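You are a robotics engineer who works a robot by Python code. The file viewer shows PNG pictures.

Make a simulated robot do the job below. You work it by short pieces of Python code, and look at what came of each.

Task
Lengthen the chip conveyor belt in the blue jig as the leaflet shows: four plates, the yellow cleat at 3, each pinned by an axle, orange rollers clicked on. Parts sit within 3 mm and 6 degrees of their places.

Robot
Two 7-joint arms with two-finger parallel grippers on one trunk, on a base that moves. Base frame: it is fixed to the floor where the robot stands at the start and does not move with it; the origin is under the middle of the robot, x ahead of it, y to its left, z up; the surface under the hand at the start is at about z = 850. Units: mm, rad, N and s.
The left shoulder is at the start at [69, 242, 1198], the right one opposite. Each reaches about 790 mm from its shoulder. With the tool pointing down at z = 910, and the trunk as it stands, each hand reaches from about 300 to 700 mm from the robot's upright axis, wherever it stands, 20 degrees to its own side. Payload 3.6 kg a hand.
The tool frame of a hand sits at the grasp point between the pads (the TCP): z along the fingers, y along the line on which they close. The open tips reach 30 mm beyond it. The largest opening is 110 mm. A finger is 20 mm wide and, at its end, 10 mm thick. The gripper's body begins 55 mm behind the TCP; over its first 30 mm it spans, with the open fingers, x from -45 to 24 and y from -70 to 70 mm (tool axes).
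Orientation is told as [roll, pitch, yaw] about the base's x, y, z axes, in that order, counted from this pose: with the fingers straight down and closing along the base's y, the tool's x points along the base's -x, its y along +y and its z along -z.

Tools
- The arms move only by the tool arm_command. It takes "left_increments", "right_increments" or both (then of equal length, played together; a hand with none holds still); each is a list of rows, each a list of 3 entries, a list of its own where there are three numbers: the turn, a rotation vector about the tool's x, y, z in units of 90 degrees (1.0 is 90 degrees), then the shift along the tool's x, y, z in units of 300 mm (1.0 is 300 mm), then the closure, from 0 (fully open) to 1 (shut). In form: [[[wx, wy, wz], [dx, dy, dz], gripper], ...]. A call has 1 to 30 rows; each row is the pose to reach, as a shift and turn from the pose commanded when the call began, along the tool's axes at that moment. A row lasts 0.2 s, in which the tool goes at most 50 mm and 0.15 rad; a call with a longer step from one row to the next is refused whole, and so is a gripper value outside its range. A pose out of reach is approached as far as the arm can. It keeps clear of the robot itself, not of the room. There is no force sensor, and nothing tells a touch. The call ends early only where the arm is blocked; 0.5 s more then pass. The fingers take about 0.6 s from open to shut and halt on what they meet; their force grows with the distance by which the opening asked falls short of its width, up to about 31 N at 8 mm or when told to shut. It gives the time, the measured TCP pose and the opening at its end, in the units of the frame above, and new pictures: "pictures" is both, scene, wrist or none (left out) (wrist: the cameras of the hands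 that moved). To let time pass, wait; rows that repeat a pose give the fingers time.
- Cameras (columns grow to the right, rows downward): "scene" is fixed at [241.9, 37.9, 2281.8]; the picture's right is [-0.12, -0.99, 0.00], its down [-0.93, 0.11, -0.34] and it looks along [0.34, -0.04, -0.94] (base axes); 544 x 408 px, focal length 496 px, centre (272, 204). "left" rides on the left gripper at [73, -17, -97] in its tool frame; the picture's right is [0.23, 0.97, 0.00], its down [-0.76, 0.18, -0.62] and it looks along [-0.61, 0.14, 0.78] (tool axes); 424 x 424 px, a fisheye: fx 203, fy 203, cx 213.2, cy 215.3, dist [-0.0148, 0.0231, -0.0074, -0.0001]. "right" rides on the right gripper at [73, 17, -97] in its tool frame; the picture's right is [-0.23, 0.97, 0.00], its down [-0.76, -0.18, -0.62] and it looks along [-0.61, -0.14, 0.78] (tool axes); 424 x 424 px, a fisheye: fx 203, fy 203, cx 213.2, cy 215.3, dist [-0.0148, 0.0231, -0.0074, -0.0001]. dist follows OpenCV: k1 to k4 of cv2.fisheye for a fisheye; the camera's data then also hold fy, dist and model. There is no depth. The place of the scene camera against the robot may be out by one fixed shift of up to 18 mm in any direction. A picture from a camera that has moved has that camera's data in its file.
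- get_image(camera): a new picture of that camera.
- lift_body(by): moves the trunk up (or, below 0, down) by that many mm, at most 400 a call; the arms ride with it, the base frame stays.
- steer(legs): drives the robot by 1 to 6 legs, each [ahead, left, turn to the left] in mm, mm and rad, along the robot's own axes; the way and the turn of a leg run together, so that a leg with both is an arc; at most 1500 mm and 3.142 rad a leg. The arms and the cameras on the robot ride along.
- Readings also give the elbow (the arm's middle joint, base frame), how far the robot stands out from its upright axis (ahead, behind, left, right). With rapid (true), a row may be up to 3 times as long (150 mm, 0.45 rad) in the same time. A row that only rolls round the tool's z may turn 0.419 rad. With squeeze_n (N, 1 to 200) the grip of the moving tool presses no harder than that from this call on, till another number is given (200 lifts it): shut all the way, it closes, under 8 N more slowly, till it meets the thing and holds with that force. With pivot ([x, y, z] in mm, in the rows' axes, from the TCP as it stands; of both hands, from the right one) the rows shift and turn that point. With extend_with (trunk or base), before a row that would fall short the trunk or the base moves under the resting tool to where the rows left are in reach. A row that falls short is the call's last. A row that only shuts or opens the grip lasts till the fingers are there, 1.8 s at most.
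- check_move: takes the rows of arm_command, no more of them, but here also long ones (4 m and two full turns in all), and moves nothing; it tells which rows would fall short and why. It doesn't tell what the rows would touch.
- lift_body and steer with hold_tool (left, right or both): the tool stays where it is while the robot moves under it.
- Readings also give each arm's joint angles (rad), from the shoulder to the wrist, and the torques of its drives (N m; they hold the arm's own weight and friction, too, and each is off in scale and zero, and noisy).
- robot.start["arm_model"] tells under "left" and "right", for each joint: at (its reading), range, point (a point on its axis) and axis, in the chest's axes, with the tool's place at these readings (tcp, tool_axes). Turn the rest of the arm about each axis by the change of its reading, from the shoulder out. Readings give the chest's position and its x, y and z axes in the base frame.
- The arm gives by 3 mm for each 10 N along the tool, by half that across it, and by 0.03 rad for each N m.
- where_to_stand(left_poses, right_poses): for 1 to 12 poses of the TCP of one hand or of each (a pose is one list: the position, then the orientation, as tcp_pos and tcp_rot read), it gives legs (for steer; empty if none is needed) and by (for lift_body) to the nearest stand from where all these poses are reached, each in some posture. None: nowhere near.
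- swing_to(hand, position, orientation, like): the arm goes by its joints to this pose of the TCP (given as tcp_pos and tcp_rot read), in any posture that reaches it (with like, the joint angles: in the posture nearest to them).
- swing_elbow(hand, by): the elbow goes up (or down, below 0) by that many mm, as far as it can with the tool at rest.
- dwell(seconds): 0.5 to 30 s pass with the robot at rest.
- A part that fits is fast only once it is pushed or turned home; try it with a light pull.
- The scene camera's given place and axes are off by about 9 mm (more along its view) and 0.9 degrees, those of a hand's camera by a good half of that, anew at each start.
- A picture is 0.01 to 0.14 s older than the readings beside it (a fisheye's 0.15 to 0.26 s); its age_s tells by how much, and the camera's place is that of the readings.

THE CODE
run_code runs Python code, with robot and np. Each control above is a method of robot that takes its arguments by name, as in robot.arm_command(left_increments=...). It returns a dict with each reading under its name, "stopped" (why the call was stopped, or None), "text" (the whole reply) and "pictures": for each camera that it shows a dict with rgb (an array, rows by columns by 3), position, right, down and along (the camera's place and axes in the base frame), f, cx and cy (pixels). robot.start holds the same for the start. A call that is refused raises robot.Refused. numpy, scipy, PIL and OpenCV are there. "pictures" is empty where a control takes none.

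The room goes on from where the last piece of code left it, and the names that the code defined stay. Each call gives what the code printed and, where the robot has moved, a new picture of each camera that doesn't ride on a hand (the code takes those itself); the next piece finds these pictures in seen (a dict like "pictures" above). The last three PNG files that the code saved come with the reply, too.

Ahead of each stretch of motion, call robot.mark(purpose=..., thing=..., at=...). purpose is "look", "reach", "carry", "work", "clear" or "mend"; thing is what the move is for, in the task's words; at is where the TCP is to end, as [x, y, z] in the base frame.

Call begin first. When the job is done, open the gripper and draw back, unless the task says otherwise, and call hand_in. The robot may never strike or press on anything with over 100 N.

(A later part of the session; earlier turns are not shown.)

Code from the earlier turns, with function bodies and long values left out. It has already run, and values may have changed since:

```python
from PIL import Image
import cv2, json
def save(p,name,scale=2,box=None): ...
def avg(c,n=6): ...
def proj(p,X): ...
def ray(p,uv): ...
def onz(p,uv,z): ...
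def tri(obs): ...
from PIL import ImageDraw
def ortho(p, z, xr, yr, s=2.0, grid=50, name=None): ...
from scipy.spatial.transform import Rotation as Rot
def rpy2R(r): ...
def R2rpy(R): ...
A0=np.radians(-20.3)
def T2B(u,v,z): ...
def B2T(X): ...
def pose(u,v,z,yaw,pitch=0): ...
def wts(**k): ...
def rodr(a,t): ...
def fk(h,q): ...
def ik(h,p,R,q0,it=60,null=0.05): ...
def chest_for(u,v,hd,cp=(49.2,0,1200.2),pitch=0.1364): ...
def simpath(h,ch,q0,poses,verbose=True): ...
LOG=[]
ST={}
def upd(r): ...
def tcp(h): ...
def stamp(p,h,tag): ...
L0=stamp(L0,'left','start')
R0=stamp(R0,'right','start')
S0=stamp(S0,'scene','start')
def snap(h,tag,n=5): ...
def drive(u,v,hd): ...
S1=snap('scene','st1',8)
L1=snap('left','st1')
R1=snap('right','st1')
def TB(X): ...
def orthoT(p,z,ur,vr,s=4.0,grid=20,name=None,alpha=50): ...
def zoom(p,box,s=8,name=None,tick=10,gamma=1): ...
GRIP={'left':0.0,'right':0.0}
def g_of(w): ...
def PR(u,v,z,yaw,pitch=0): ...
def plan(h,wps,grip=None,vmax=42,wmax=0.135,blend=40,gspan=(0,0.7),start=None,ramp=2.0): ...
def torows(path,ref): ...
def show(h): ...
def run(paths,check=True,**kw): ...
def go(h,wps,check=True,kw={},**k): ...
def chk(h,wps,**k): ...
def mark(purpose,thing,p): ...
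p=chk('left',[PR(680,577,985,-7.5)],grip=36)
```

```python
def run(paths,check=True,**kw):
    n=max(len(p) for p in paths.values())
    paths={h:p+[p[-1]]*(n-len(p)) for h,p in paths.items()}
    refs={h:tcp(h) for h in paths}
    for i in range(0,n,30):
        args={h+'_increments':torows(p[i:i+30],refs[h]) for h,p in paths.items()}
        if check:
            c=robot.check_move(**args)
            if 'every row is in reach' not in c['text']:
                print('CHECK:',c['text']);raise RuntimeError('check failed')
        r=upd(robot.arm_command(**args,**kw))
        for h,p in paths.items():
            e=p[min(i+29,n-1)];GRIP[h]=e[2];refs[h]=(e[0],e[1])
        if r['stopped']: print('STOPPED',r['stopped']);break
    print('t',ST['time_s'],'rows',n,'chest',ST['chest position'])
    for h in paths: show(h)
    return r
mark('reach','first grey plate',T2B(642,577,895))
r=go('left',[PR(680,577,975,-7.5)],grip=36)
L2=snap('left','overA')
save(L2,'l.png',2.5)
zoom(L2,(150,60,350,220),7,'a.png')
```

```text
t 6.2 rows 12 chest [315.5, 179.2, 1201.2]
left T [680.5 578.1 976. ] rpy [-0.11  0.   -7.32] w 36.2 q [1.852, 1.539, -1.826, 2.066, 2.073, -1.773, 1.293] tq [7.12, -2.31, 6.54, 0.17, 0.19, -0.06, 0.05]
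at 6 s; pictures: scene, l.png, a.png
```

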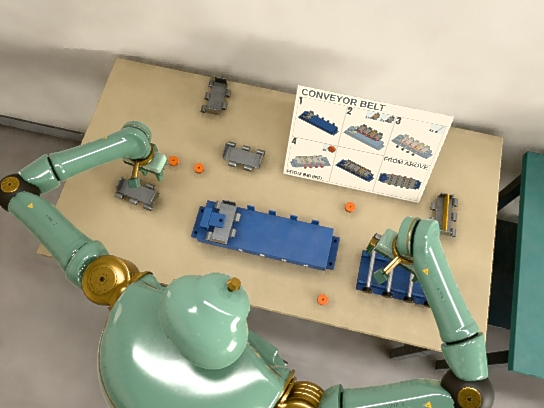

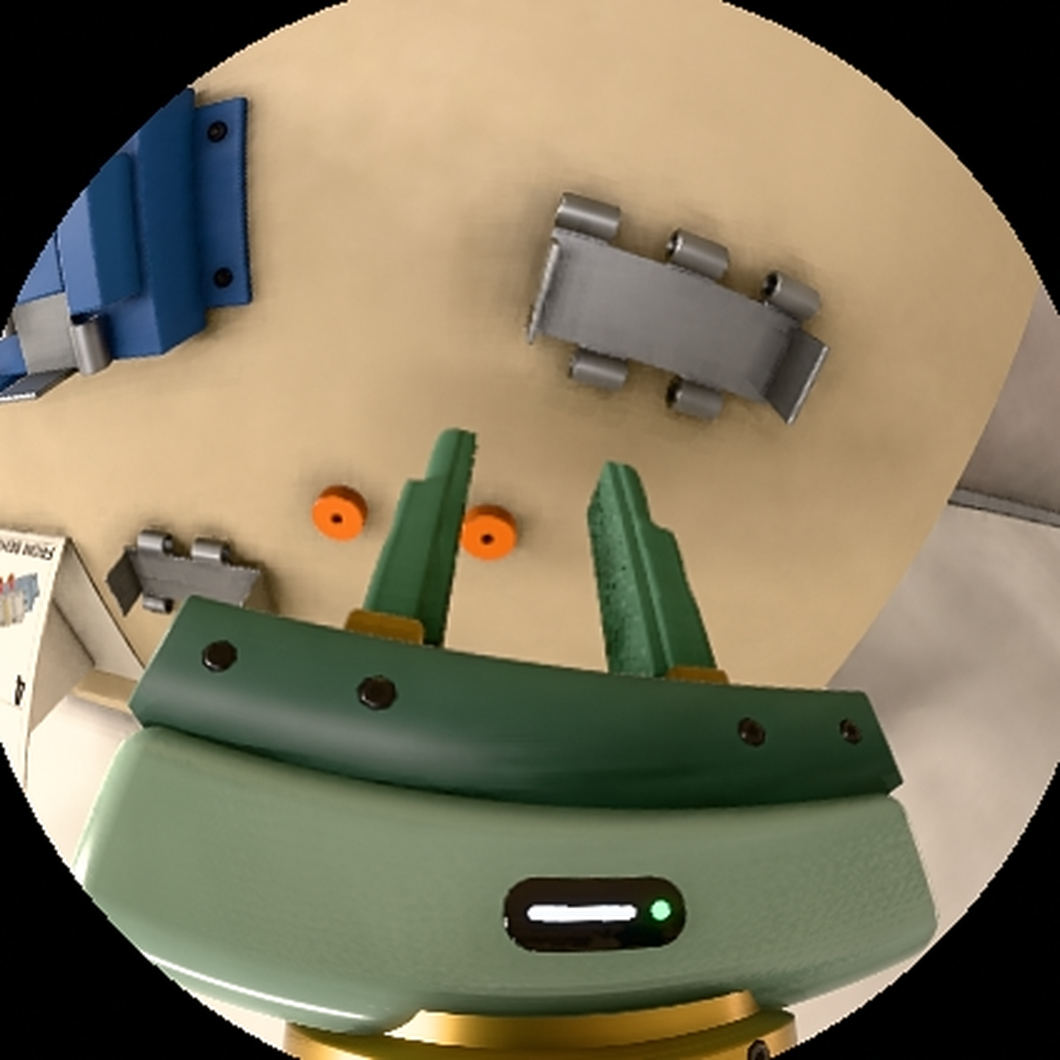

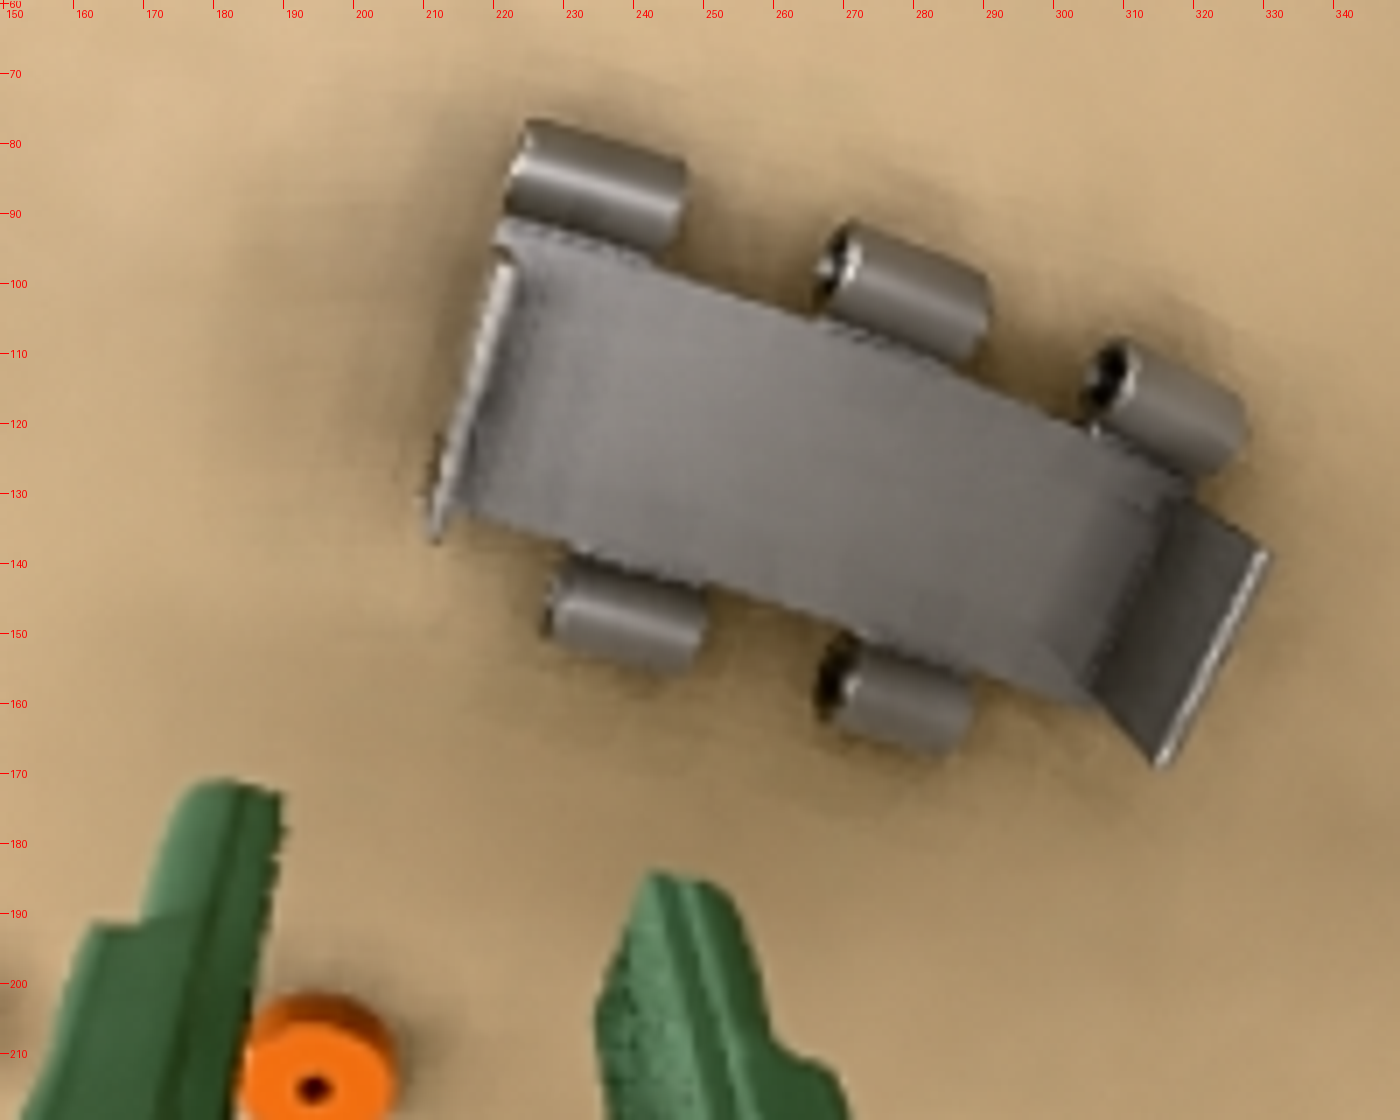

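```python
def blob(p,uv,r=3,it=3):
    g=p['rgb'].astype(float).sum(2);g=cv2.resize(g,None,fx=4,fy=4,interpolation=cv2.INTER_CUBIC)
    c=(np.array(uv,float)+.5)*4-.5;R=r*4
    for i in range(it):
        x0,y0=int(round(c[0])),int(round(c[1]))
        yy,xx=np.mgrid[y0-R:y0+R+1,x0-R:x0+R+1];w=g[yy,xx];m=np.hypot(xx-c[0],yy-c[1])<=R
        lo=w[m].min();hi=np.percentile(w[m],75);ww=np.clip((lo+hi)/2+0.15*(hi-lo)-w,0,None)*m
        c=np.array([(ww*xx).sum(),(ww*yy).sum()])/ww.sum()
    return (c+.5)/4-.5
OBS=[]  # (pic, name, uv)
def ob(p,name,uv,r=None):
    if r: uv=blob(p,uv,r)
    OBS.append((p,name,np.array(uv,float)));return uv
d=lambda x,y:(x/2.5-.5,y/2.5-.5)
for p,l in [(L0,{'r4':(251,232),'r3':(171,448),'r2':(490,616),'r1':(539,639),'cb':(464,520)}),
            (L1,{'r4':(239,138),'r3':(289,406),'r2':(745,374),'r1':(814,378),'cb':(633,211)}),
            (L2,{'r2':(336,519),'r1':(487,539),'bln':(217,130),'blf':(223,276)}),
            (R0,{'r4':(681,251),'r3':(587,537),'brn':(651,370),'brf':(634,440),'cb':(944,494)}),
            (R1,{'r4':(629,140),'brn':(692,257),'brf':(728,329)})]:
    for n,xy in l.items():
        print(p['tag'],p['hand'],n,np.round(d(*xy),1),np.round(ob(p,n,d(*xy),r=5 if (p is L2 and n[0]=='b') else (4 if n[0]!='r' else 3)),2))
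S2=snap('scene','s2',12)
for n,xy in {'r1':(173.2,160.3),'r2':(198.6,167.6),'r3':(349.8,206.3),'r4':(322.5,299.2),'cb':(220.3,219.8),'brn':(330.1,263.4),'brf':(334.7,240.2),'blf':(201.8,210),'bln':(195.5,231.5)}.items():
    print(n,np.round(ob(S2,n,xy,r=2),2))
zoom(S2,(100,130,360,310),6,'a.png')
zoom(L2,(160,160,280,230),12,'b.png')
a=zoom(L1,(110,150,160,200),14);b=zoom(L1,(265,185,315,235),14);im=Image.new('RGB',(1400,1400));im.paste(a,(0,0));im.paste(b,(700,0))
a=zoom(R1,(120,175,170,225),14);b=zoom(R1,(275,145,325,195),14);im.paste(a,(0,700));im.paste(b,(700,700));im.save('c.png')
for p in [L1,L2,R1]:
    w=p['grip']/2
    print([np.round(proj(p,p['tp']+p['tR']@np.array([x,y,30])),1).tolist() for y in(-w,w) for x in (10,-10)])
```

```text
start left r4 [99.9 92.3] [100.01  92.4 ]
start left r3 [ 67.9 178.7] [ 67.91 178.77]
start left r2 [195.5 245.9] [195.13 245.9 ]
start left r1 [215.1 255.1] [215.51 252.1 ]
start left cb [185.1 207.5] [185.09 207.94]
st1 left r4 [95.1 54.7] [95.4  54.91]
st1 left r3 [115.1 161.9] [115.27 163.55]
st1 left r2 [297.5 149.1] [297.53 149.53]
st1 left r1 [325.1 150.7] [324.99 151.38]
st1 left cb [252.7  83.9] [253.03  84.39]
overA left r2 [133.9 207.1] [134.3  207.13]
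overA left r1 [194.3 215.1] [194.41 215.08]
overA left bln [86.3 51.5] [86.21 52.29]
overA left blf [ 88.7 109.9] [ 88.57 110.75]
start right r4 [271.9  99.9] [272.04 100.28]
start right r3 [234.3 214.3] [234.25 214.7 ]
start right brn [259.9 147.5] [259.93 147.7 ]
start right brf [253.1 175.5] [253.07 175.82]
start right cb [377.1 197.1] [377.44 198.1 ]
st1 right r4 [251.1  55.5] [251.16  55.81]
st1 right brn [276.3 102.3] [277.   102.51]
st1 right brf [290.7 131.1] [291.06 131.45]
r1 [173.   159.76]
r2 [198.37 167.29]
r3 [349.98 206.13]
r4 [322.57 298.96]
cb [220.27 219.87]
brn [330.14 263.34]
brf [334.78 240.52]
blf [201.82 210.29]
bln [195.27 232.05]
[[138.4, 160.9], [137.5, 184.8], [283.8, 190.6], [274.0, 210.7]]
[[189.8, 169.7], [185.3, 193.4], [239.9, 180.1], [232.1, 202.4]]
[[137.2, 191.3], [147.3, 211.3], [283.1, 160.8], [284.4, 184.9]]
at 6 s; pictures: a.png, b.png, c.png
```

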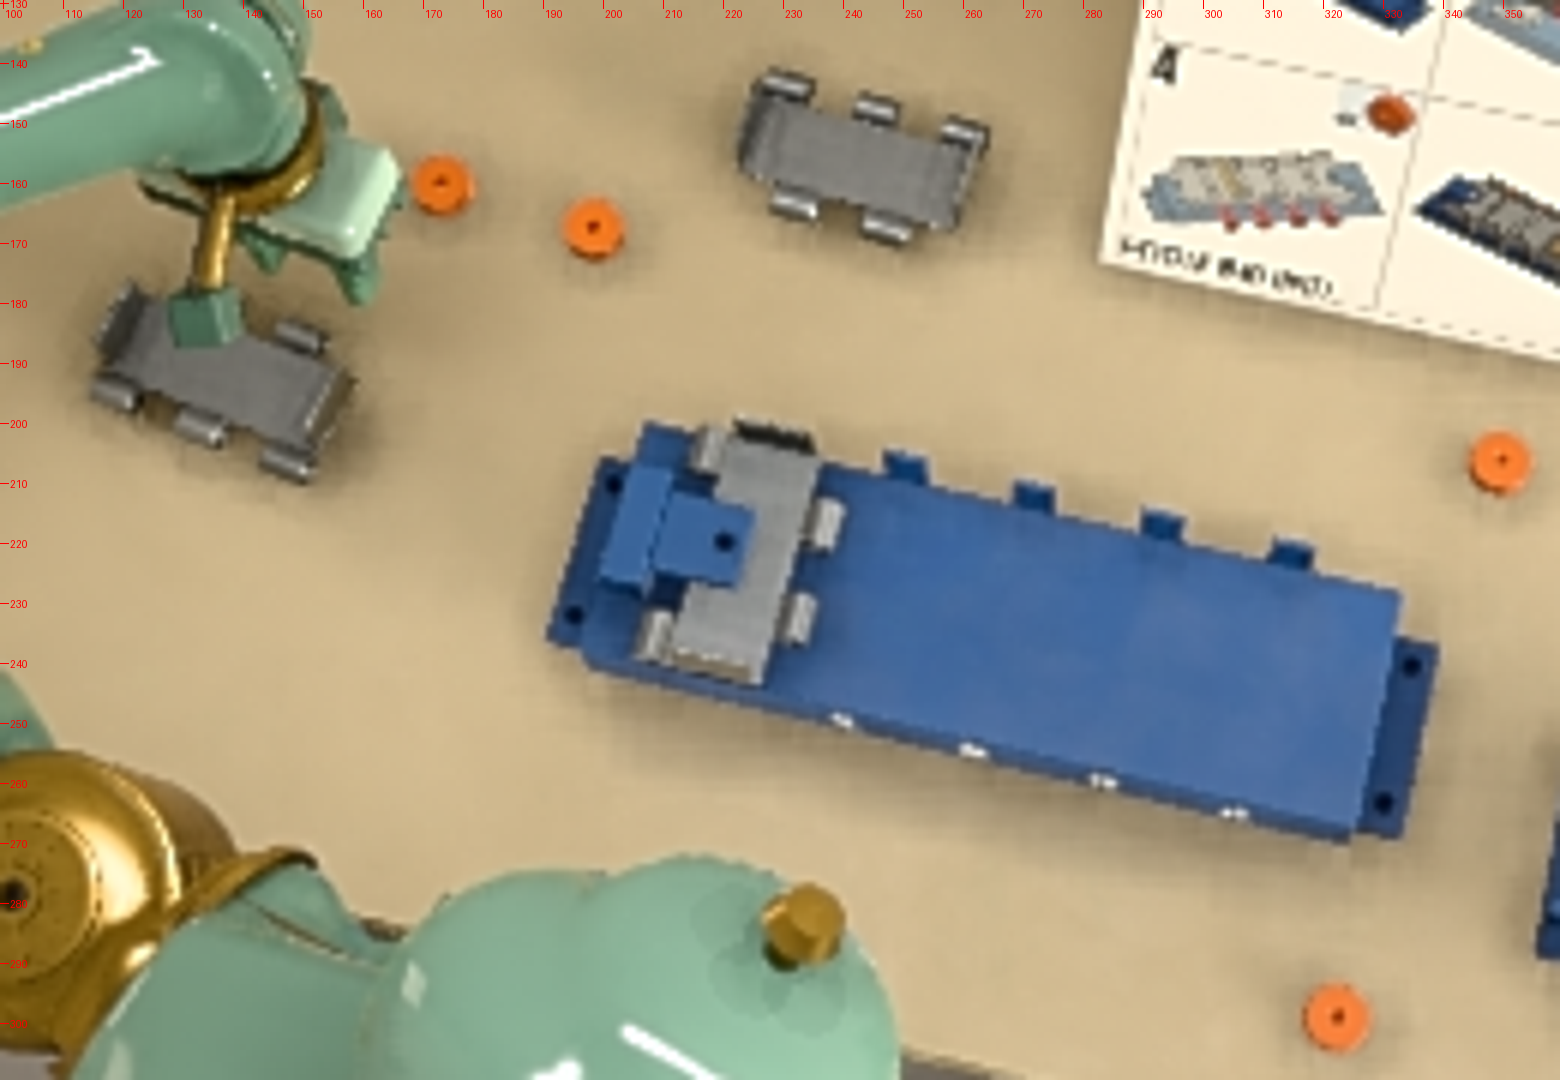

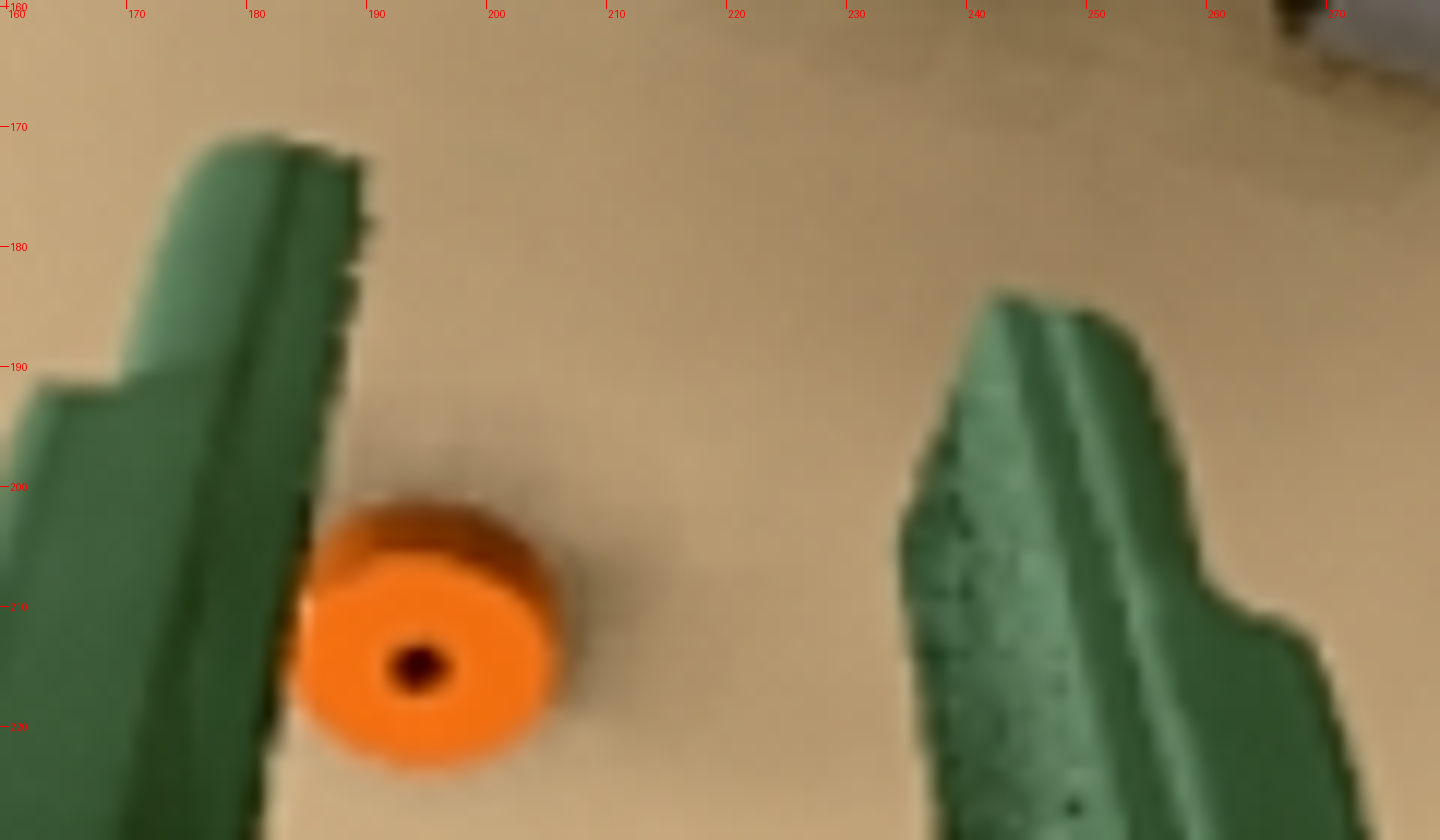

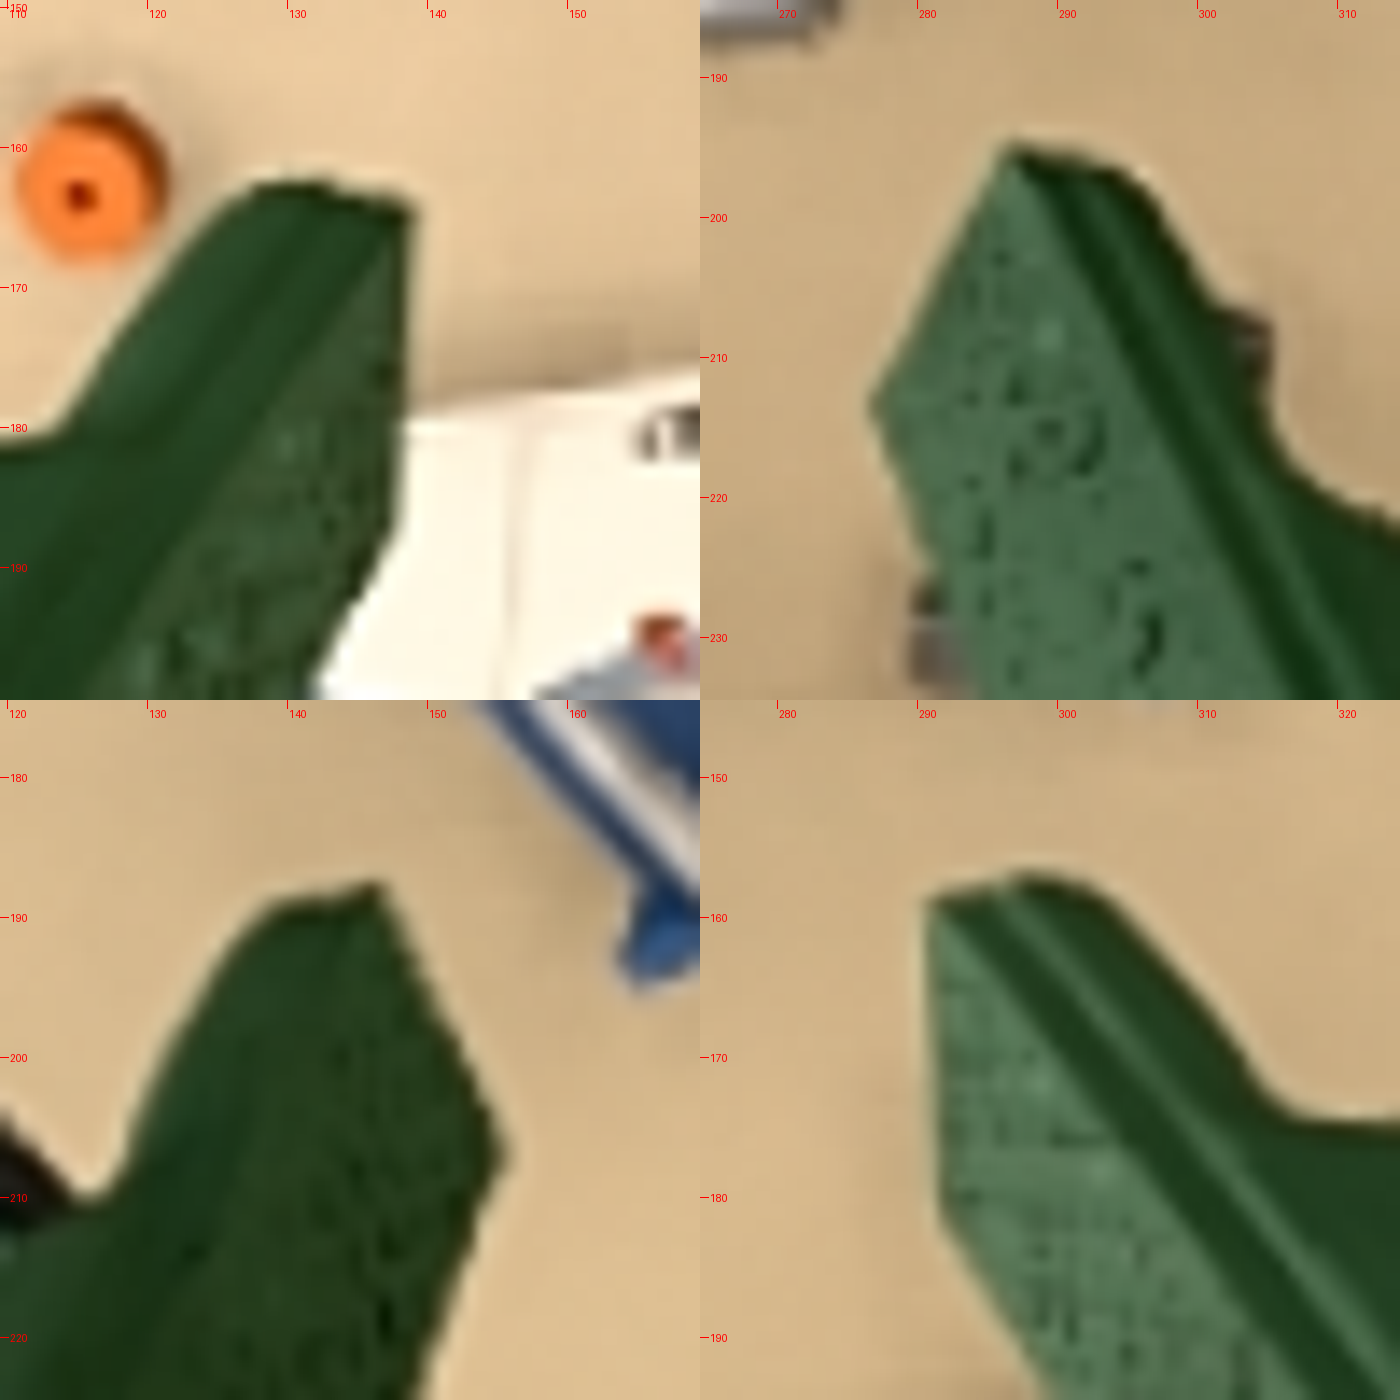

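```python
from scipy.optimize import least_squares
OBS=[o for o in OBS if not(o[0] is L0 and o[1]=='r1')]
ob(L0,'r1',(214.6,255.6),2)
FOBS=[(L1,(1,-1),(139.4,164.1)),(L1,(-1,-1),(138.2,187.7)),(L1,(1,1),(286.5,194.6)),(L1,(-1,1),(276.5,213.4)),
      (R1,(1,-1),(147.0,187.3)),(R1,(-1,-1),(155.9,207.0)),(R1,(1,1),(290.4,158.7)),(R1,(-1,1),(291.6,181.3)),
      (L2,(1,-1),(190.3,172.7)),(L2,(1,1),(242.0,183.5)),(L2,(-1,1),(234.25,204.5))]
# nominal mounts from the logged pictures
for p in LOG:
    if p['hand']!='scene':
        print(p['tag'],p['hand'],np.round(p['tR'].T@(p['position']-p['tp']),2),np.round(p['tR'].T@np.stack([p['right'],p['down'],p['along']],1),4).T.ravel())
```

```text
start left [ 73.8 -15.7 -97.2] [ 0.229   0.9734  0.0011 -0.7603  0.1795 -0.6242 -0.6077  0.142   0.7813]
start right [ 73.32  18.23 -96.02] [-0.2265  0.974   0.     -0.7629 -0.1775 -0.6217 -0.6055 -0.1408  0.7832]
st1 left [ 73.29 -15.67 -97.86] [ 0.2267  0.974  -0.0016 -0.7621  0.1765 -0.6229 -0.6063  0.1424  0.7823]
st1 right [ 72.73  19.35 -97.05] [-0.2262  0.9741 -0.0013 -0.7603 -0.1773 -0.6249 -0.6089 -0.1404  0.7807]
overA left [ 72.84 -16.07 -97.27] [ 2.277e-01  9.738e-01  7.000e-04 -7.625e-01  1.787e-01 -6.218e-01
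 -6.055e-01  1.411e-01  7.832e-01]
at 6 s; pictures: none, as the robot has not moved
```

```python
def camR(p): 
    M=np.stack([p['right'],p['down'],p['along']],1);U,_,Vt=np.linalg.svd(M);return U@Vt
def nominal():
    N={}
    for h in('left','right'):
        ps=[p for p in LOG if p['hand']==h]
        N[h]=(np.mean([p['tR'].T@(p['position']-p['tp']) for p in ps],0),Rot.from_matrix([p['tR'].T@camR(p) for p in ps]).mean().as_matrix())
    return N
NOM=nominal()
def toolpose(p):
    t,Rm=NOM[p['hand']];R2=camR(p)@Rm.T
    R=Rot.from_matrix([p['tR'],R2]).mean().as_matrix()
    return (p['tp']+p['position']-R@t)/2,R
def withpose(p,pos,R):
    q=dict(p);q['position']=pos;q['right'],q['down'],q['along']=R.T;return q
CAL={h:np.zeros(6) for h in('left','right','scene')}
def cal(p,c=None,dv=None):
    h=p['hand'];c=CAL[h] if c is None else c
    if h=='scene':
        return withpose(p,p['position']+c[:3],Rot.from_rotvec(c[3:]/1000).as_matrix()@camR(p))
    if '_tool' not in p: p['_tool']=toolpose(p)
    tp,tR=p['_tool'];t,Rm=NOM[h]
    if dv is None: dv=p.get('dv',np.zeros(6))
    tp=tp+dv[:3];tR=Rot.from_rotvec(dv[3:]/1000).as_matrix()@tR
    q=withpose(p,tp+tR@(t+c[:3]),tR@Rot.from_rotvec(c[3:]/1000).as_matrix()@Rm);q['tp']=tp;q['tR']=tR
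    return q
PTS={}
def bundle(verbose=True,sameZ=[('r1','r2','r3','r4'),('bln','blf','brn','brf')]):
    names=sorted({o[1] for o in OBS});views=[]
    for o in OBS:
        if o[0]['hand']!='scene' and not any(o[0] is v for v in views): views.append(o[0])
    vi={id(v):i for i,v in enumerate(views)}
    X0=[]
    for n in names:
        X0.append(PTS[n] if n in PTS else tri([(cal(o[0]),o[2]) for o in OBS if o[1]==n])[0])
    hs=['left','right','scene'];nv=len(views)
    x0=np.r_[np.concatenate([CAL[h] for h in hs]),9.6,np.zeros(6*nv),np.ravel(X0)]
    def f(x,det=False):
        C={h:x[6*i:6*i+6] for i,h in enumerate(hs)};hw=x[18];DV=x[19:19+6*nv].reshape(-1,6);X=dict(zip(names,x[19+6*nv:].reshape(-1,3)))
        cache={};res=[];dd=[]
        for p,n,uv in OBS:
            if id(p) not in cache: cache[id(p)]=cal(p,C[p['hand']],DV[vi[id(p)]] if id(p) in vi else None)
            e=proj(cache[id(p)],X[n])-uv;res.append(e/0.3);dd.append((p['tag'],p['hand'],n,np.round(e,2)))
        for p,(sx,sy),uv in FOBS:
            q=cal(p,C[p['hand']]);e=proj(q,q['tp']+q['tR']@np.array([sx*hw,sy*p['grip']/2,30]))-uv;res.append(e/0.4);dd.append((p['tag'],p['hand'],(sx,sy),np.round(e,2)))
        for h in hs: res.append(C[h]/(np.array([3,3,3,6,6,6]) if h!='scene' else np.array([12,12,12,10,10,10])))
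        res.append((DV/np.array([.4,.4,.4,1.2,1.2,1.2])).ravel());res.append([(hw-10)/0.5])
        for g in sameZ:
            z=np.array([X[n][2] for n in g if n in X]);res.append((z-z.mean())/0.1)
        return dd if det else np.concatenate(res)
    s=least_squares(f,x0,loss='soft_l1',f_scale=2)
    x=s.x;sd=np.sqrt(np.diag(np.linalg.inv(s.jac.T@s.jac)))
    for i,h in enumerate(hs): CAL[h]=x[6*i:6*i+6];print(h,np.round(CAL[h],2),np.round(sd[6*i:6*i+6],2))
    print('hw',x[18],'cost',s.cost,len(s.fun))
    for i,v in enumerate(views): v['dv']=x[19+6*i:25+6*i];print(v['tag'],v['hand'],np.round(v['dv'],2))
    for i,n in enumerate(names):
        PTS[n]=x[19+6*nv+3*i:22+6*nv+3*i];print(n,np.round(B2T(PTS[n]),1),np.round(sd[19+6*nv+3*i:22+6*nv+3*i],2))
    for dd in f(x,True):
        if verbose or np.abs(dd[3]).max()>0.6: print(dd)
bundle(False)
orthoT(cal(L2),858,(590,710),(555,725),8,10,'a.png')
```

```text
left [ 0.48 -2.57  3.1  -6.72 -1.44 -2.02] [0.35 0.32 0.38 1.67 1.9  1.62]
right [ 0.05 -6.24 -4.58  0.17 -0.1   1.35] [0.46 0.53 0.43 2.66 2.63 2.09]
scene [ -0.6   -4.69 -21.88  -0.6    1.98  -0.04] [7.3  7.29 4.36 4.89 5.37 2.16]
hw 9.640482814461592 cost 19.06466530963238 141
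start left [-0.15  0.17  0.16 -0.02  0.23  0.46]
st1 left [ 0.1  -0.08 -0.03 -0.02 -0.46 -0.1 ]
overA left [-0.09 -0.07 -0.06  0.03  0.08 -0.2 ]
start right [-0.21 -0.01 -0.09 -0.1   0.67  0.07]
st1 right [ 0.37 -0.    0.04  0.04 -0.96 -0.59]
blf [638.5 430.1 854.5] [0.64 0.79 1.12]
bln [568.7 430.  854.5] [0.73 0.72 1.12]
brf [638.3  24.7 854.5] [0.98 0.87 1.12]
brn [568.4  24.6 854.5] [0.86 0.83 1.12]
cb [603.1 356.3 919.8] [0.81 0.64 1.63]
r1 [776.7 562.4 857.2] [0.95 0.66 0.91]
r2 [770.8 478.7 857.2] [0.83 0.72 0.91]
r3 [752.7   1.1 857.2] [0.96 1.01 0.91]
r4 [462.4  26.3 857.2] [0.72 0.73 0.91]
('overA', 'left', (1, -1), array([0.62, 0.3 ]))
at 6 s; pictures: a.png
```

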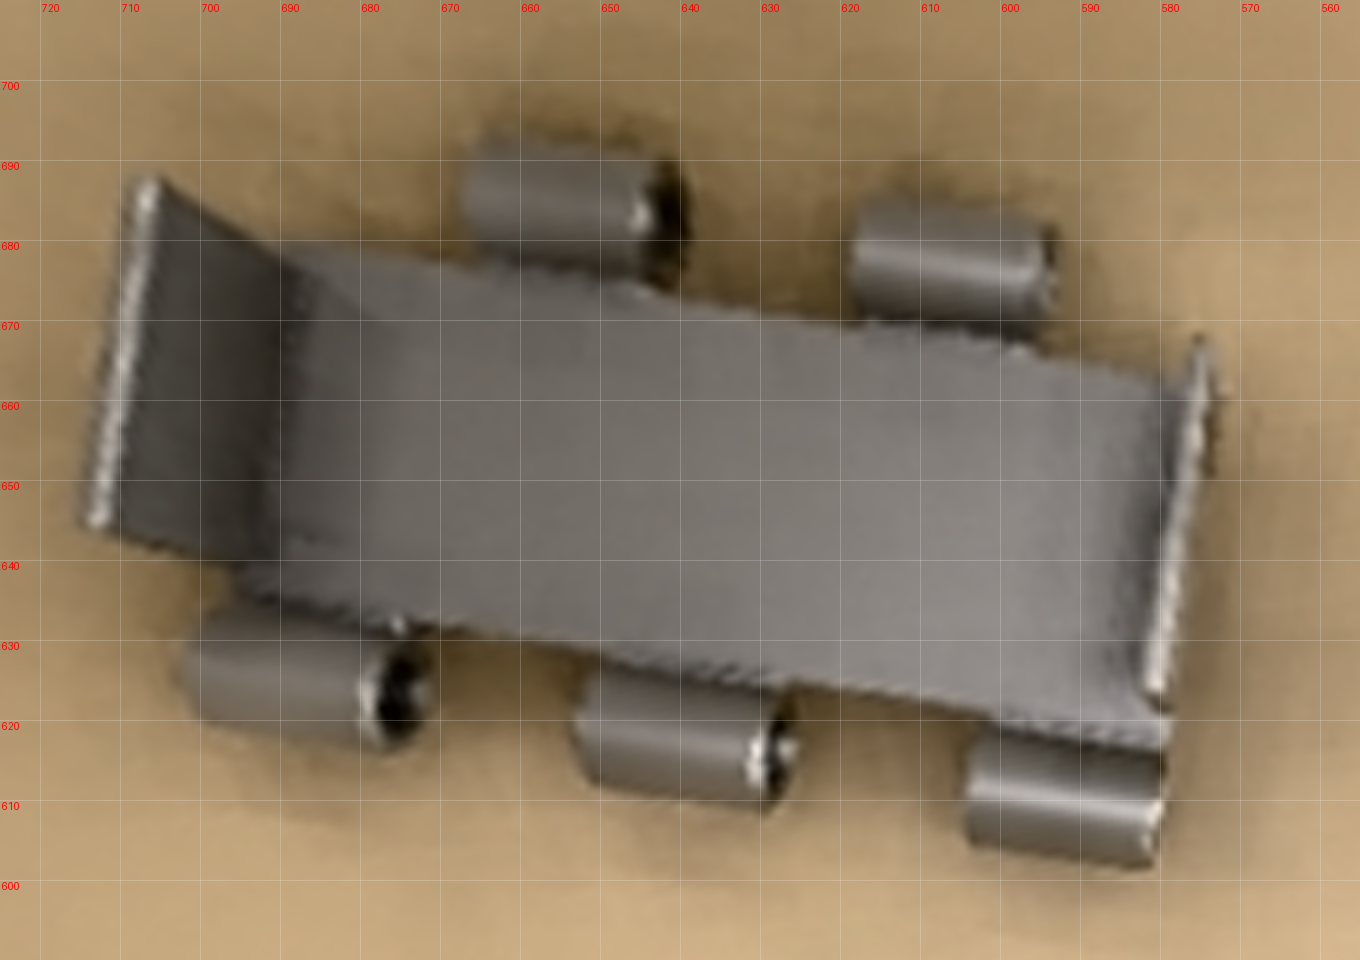

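```python
zoom(L1,(325,80,385,130),20,'a.png',5)
zoom(L0,(160,172,230,232),18,'b.png',5)
zoom(L2,(0,30,110,170),9,'c.png',10,0.7)
```

```text
at 6 s; pictures: a.png, b.png, c.png
```

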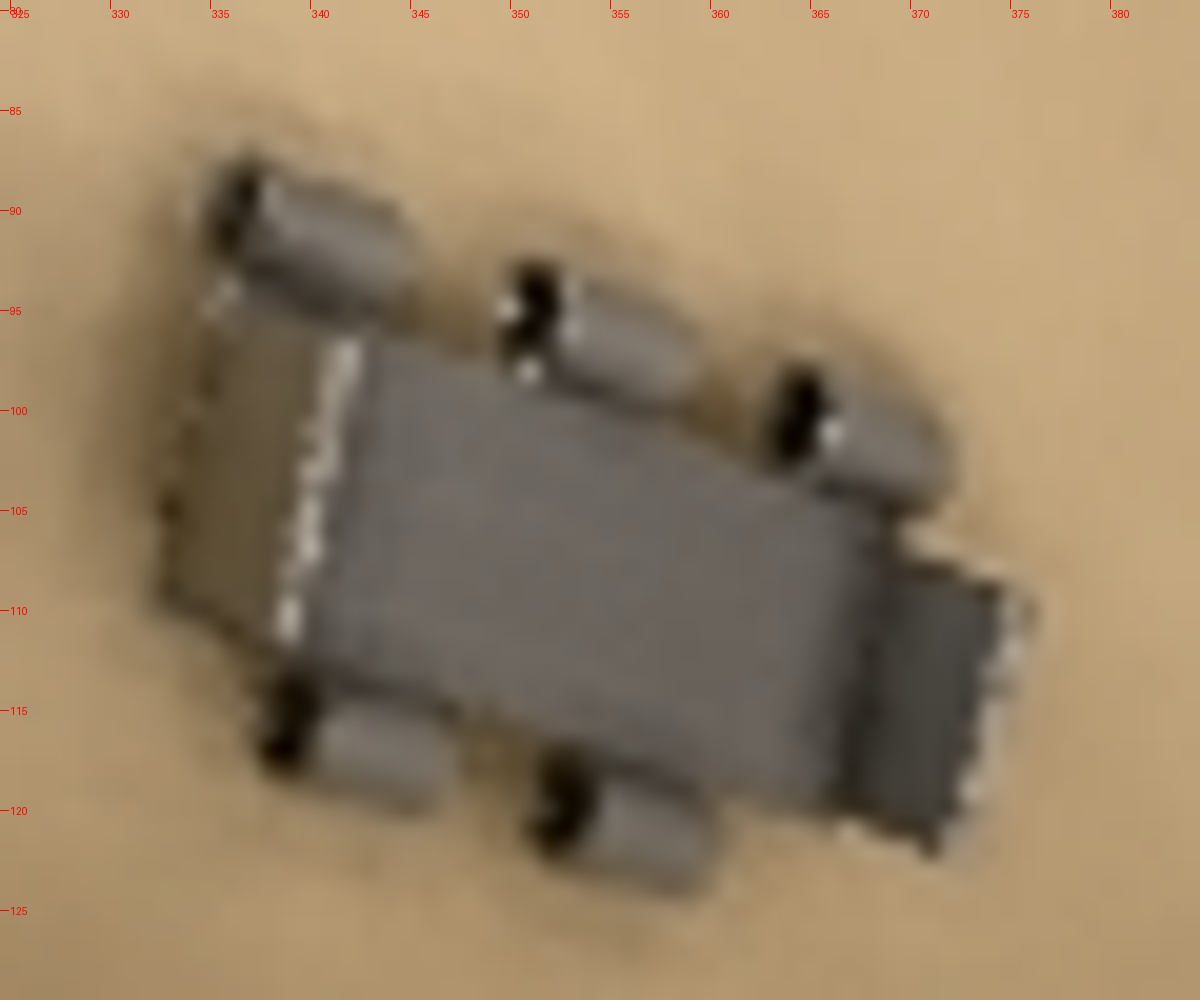

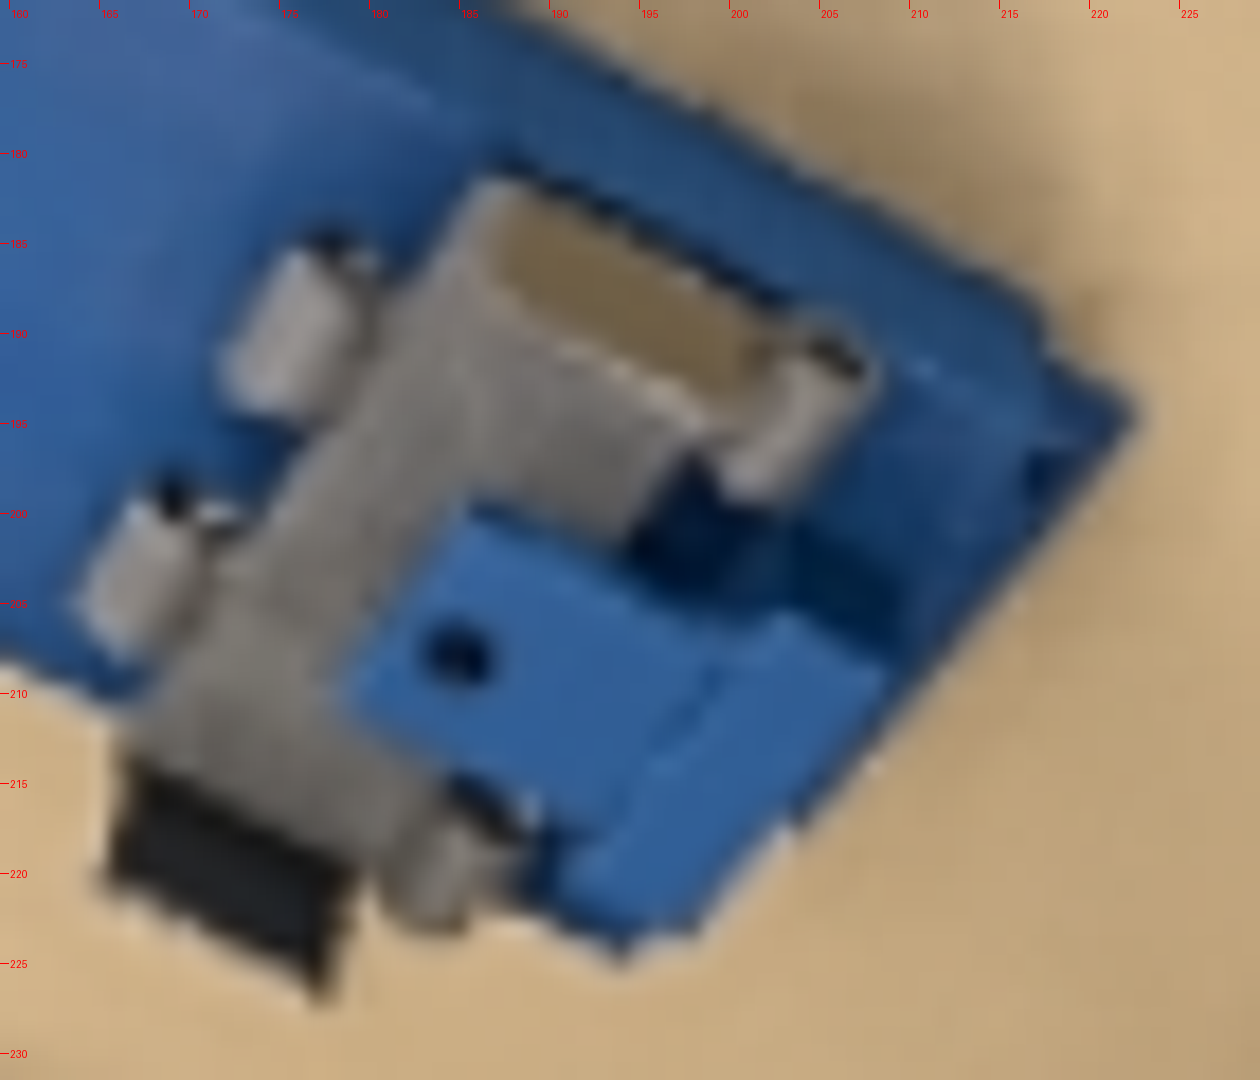

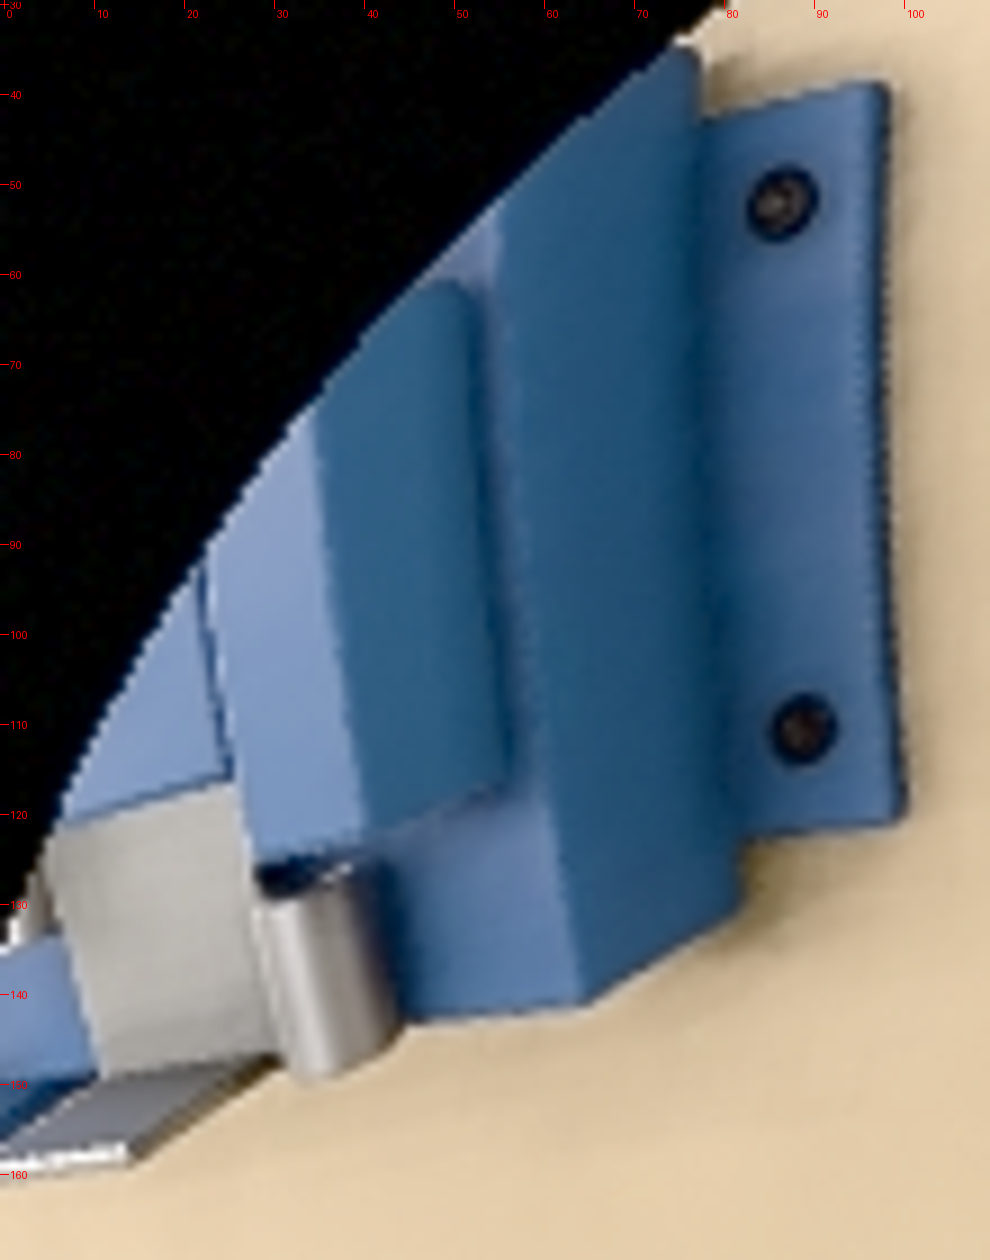

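```python
def T3(*obs):
    X,e=tri([(cal(p),uv) for p,uv in obs]);print(np.round(B2T(X),1),[x.tolist() for x in e]);return B2T(X)
def OZ(p,uv,z): return B2T(onz(cal(p),np.array(uv,float),z))
a=T3((L1,(342.0,96.3)),(L2,(222.0,96.8)));b=T3((L1,(338.7,111.8)),(L2,(211.4,136.8)))
c=T3((L1,(375.6,108.8)),(L2,(330.3,138.3)));d_=T3((L1,(372,122.3)),(L2,(315.2,168.8)))
print(np.linalg.norm(a-b),np.linalg.norm(c-d_),np.linalg.norm(a-c),np.linalg.norm(b-d_))
print('bores');T3((L1,(351,94.8)),(L2,(269,97.2)));T3((L1,(364.3,100.3)),(L2,(307.7,113.5)));T3((L1,(352.5,119.7)),(L2,(268.7,156.7)))
print('bed');T3((L2,(64.6,141.3)),(L0,(197.8,223.5)),(L1,(279,110.2)))
T3((L2,(77.2,34.6)),(L0,(217,188.3)))
T3((L2,(98.3,38.5)),(L0,(223,194.3)))
print('fixed wing');T3((L2,(14,158)),(L0,(177.5,227.2)))
def wire(p,segs,box,s=8,name=None,gamma=1,col=(255,0,0,200)):
    im=zoom(p,box,s,gamma=gamma);d=ImageDraw.Draw(im,'RGBA');q=cal(p)
    for sg in segs:
        sg=np.array(sg,float)
        if len(sg)<8: sg=np.concatenate([np.linspace(sg[i],sg[i+1],10) for i in range(len(sg)-1)])
        uv=(proj(q,sg)+.5-box[:2])*s
        d.line([tuple(x) for x in uv],fill=col)
    if name: im.save(name)
    return im
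zoom(R0,(240,130,310,215),14,'a.png',5);zoom(R1,(260,70,340,150),14,'b.png',5)
```

```text
[620.7 579.3 884.6] [[-0.0, 0.0], [0.0, -0.0]]
[660.2 574.  883.2] [[-0.0, -0.0], [0.0, 0.1]]
[639.  695.5 883.9] [[0.0, 0.1], [-0.0, -0.3]]
[677.4 690.2 882.8] [[0.0, 0.1], [-0.1, -0.2]]
39.932302980350784 38.84191528384906 117.64916926179541 117.48251328838532
bores
[615.6 629.5 852.9] [[-0.0, 0.0], [0.0, -0.1]]
[623.9 677.7 852.5] [[0.0, -0.2], [-0.1, 0.4]]
[683.5 643.1 853.3] [[0.1, 0.2], [-0.1, -0.5]]
bed
[660.3 418.5 888.7] [[2.1, -3.2], [-2.0, 1.1], [0.8, -1.0]]
[544.2 414.7 852.4] [[-0.5, 0.7], [0.3, -0.1]]
[553.9 441.  847.8] [[-0.2, 0.2], [0.1, -0.0]]
fixed wing
[663.1 366.7 928.6] [[-0.1, 0.5], [0.1, -0.1]]
at 6 s; pictures: a.png, b.png
```

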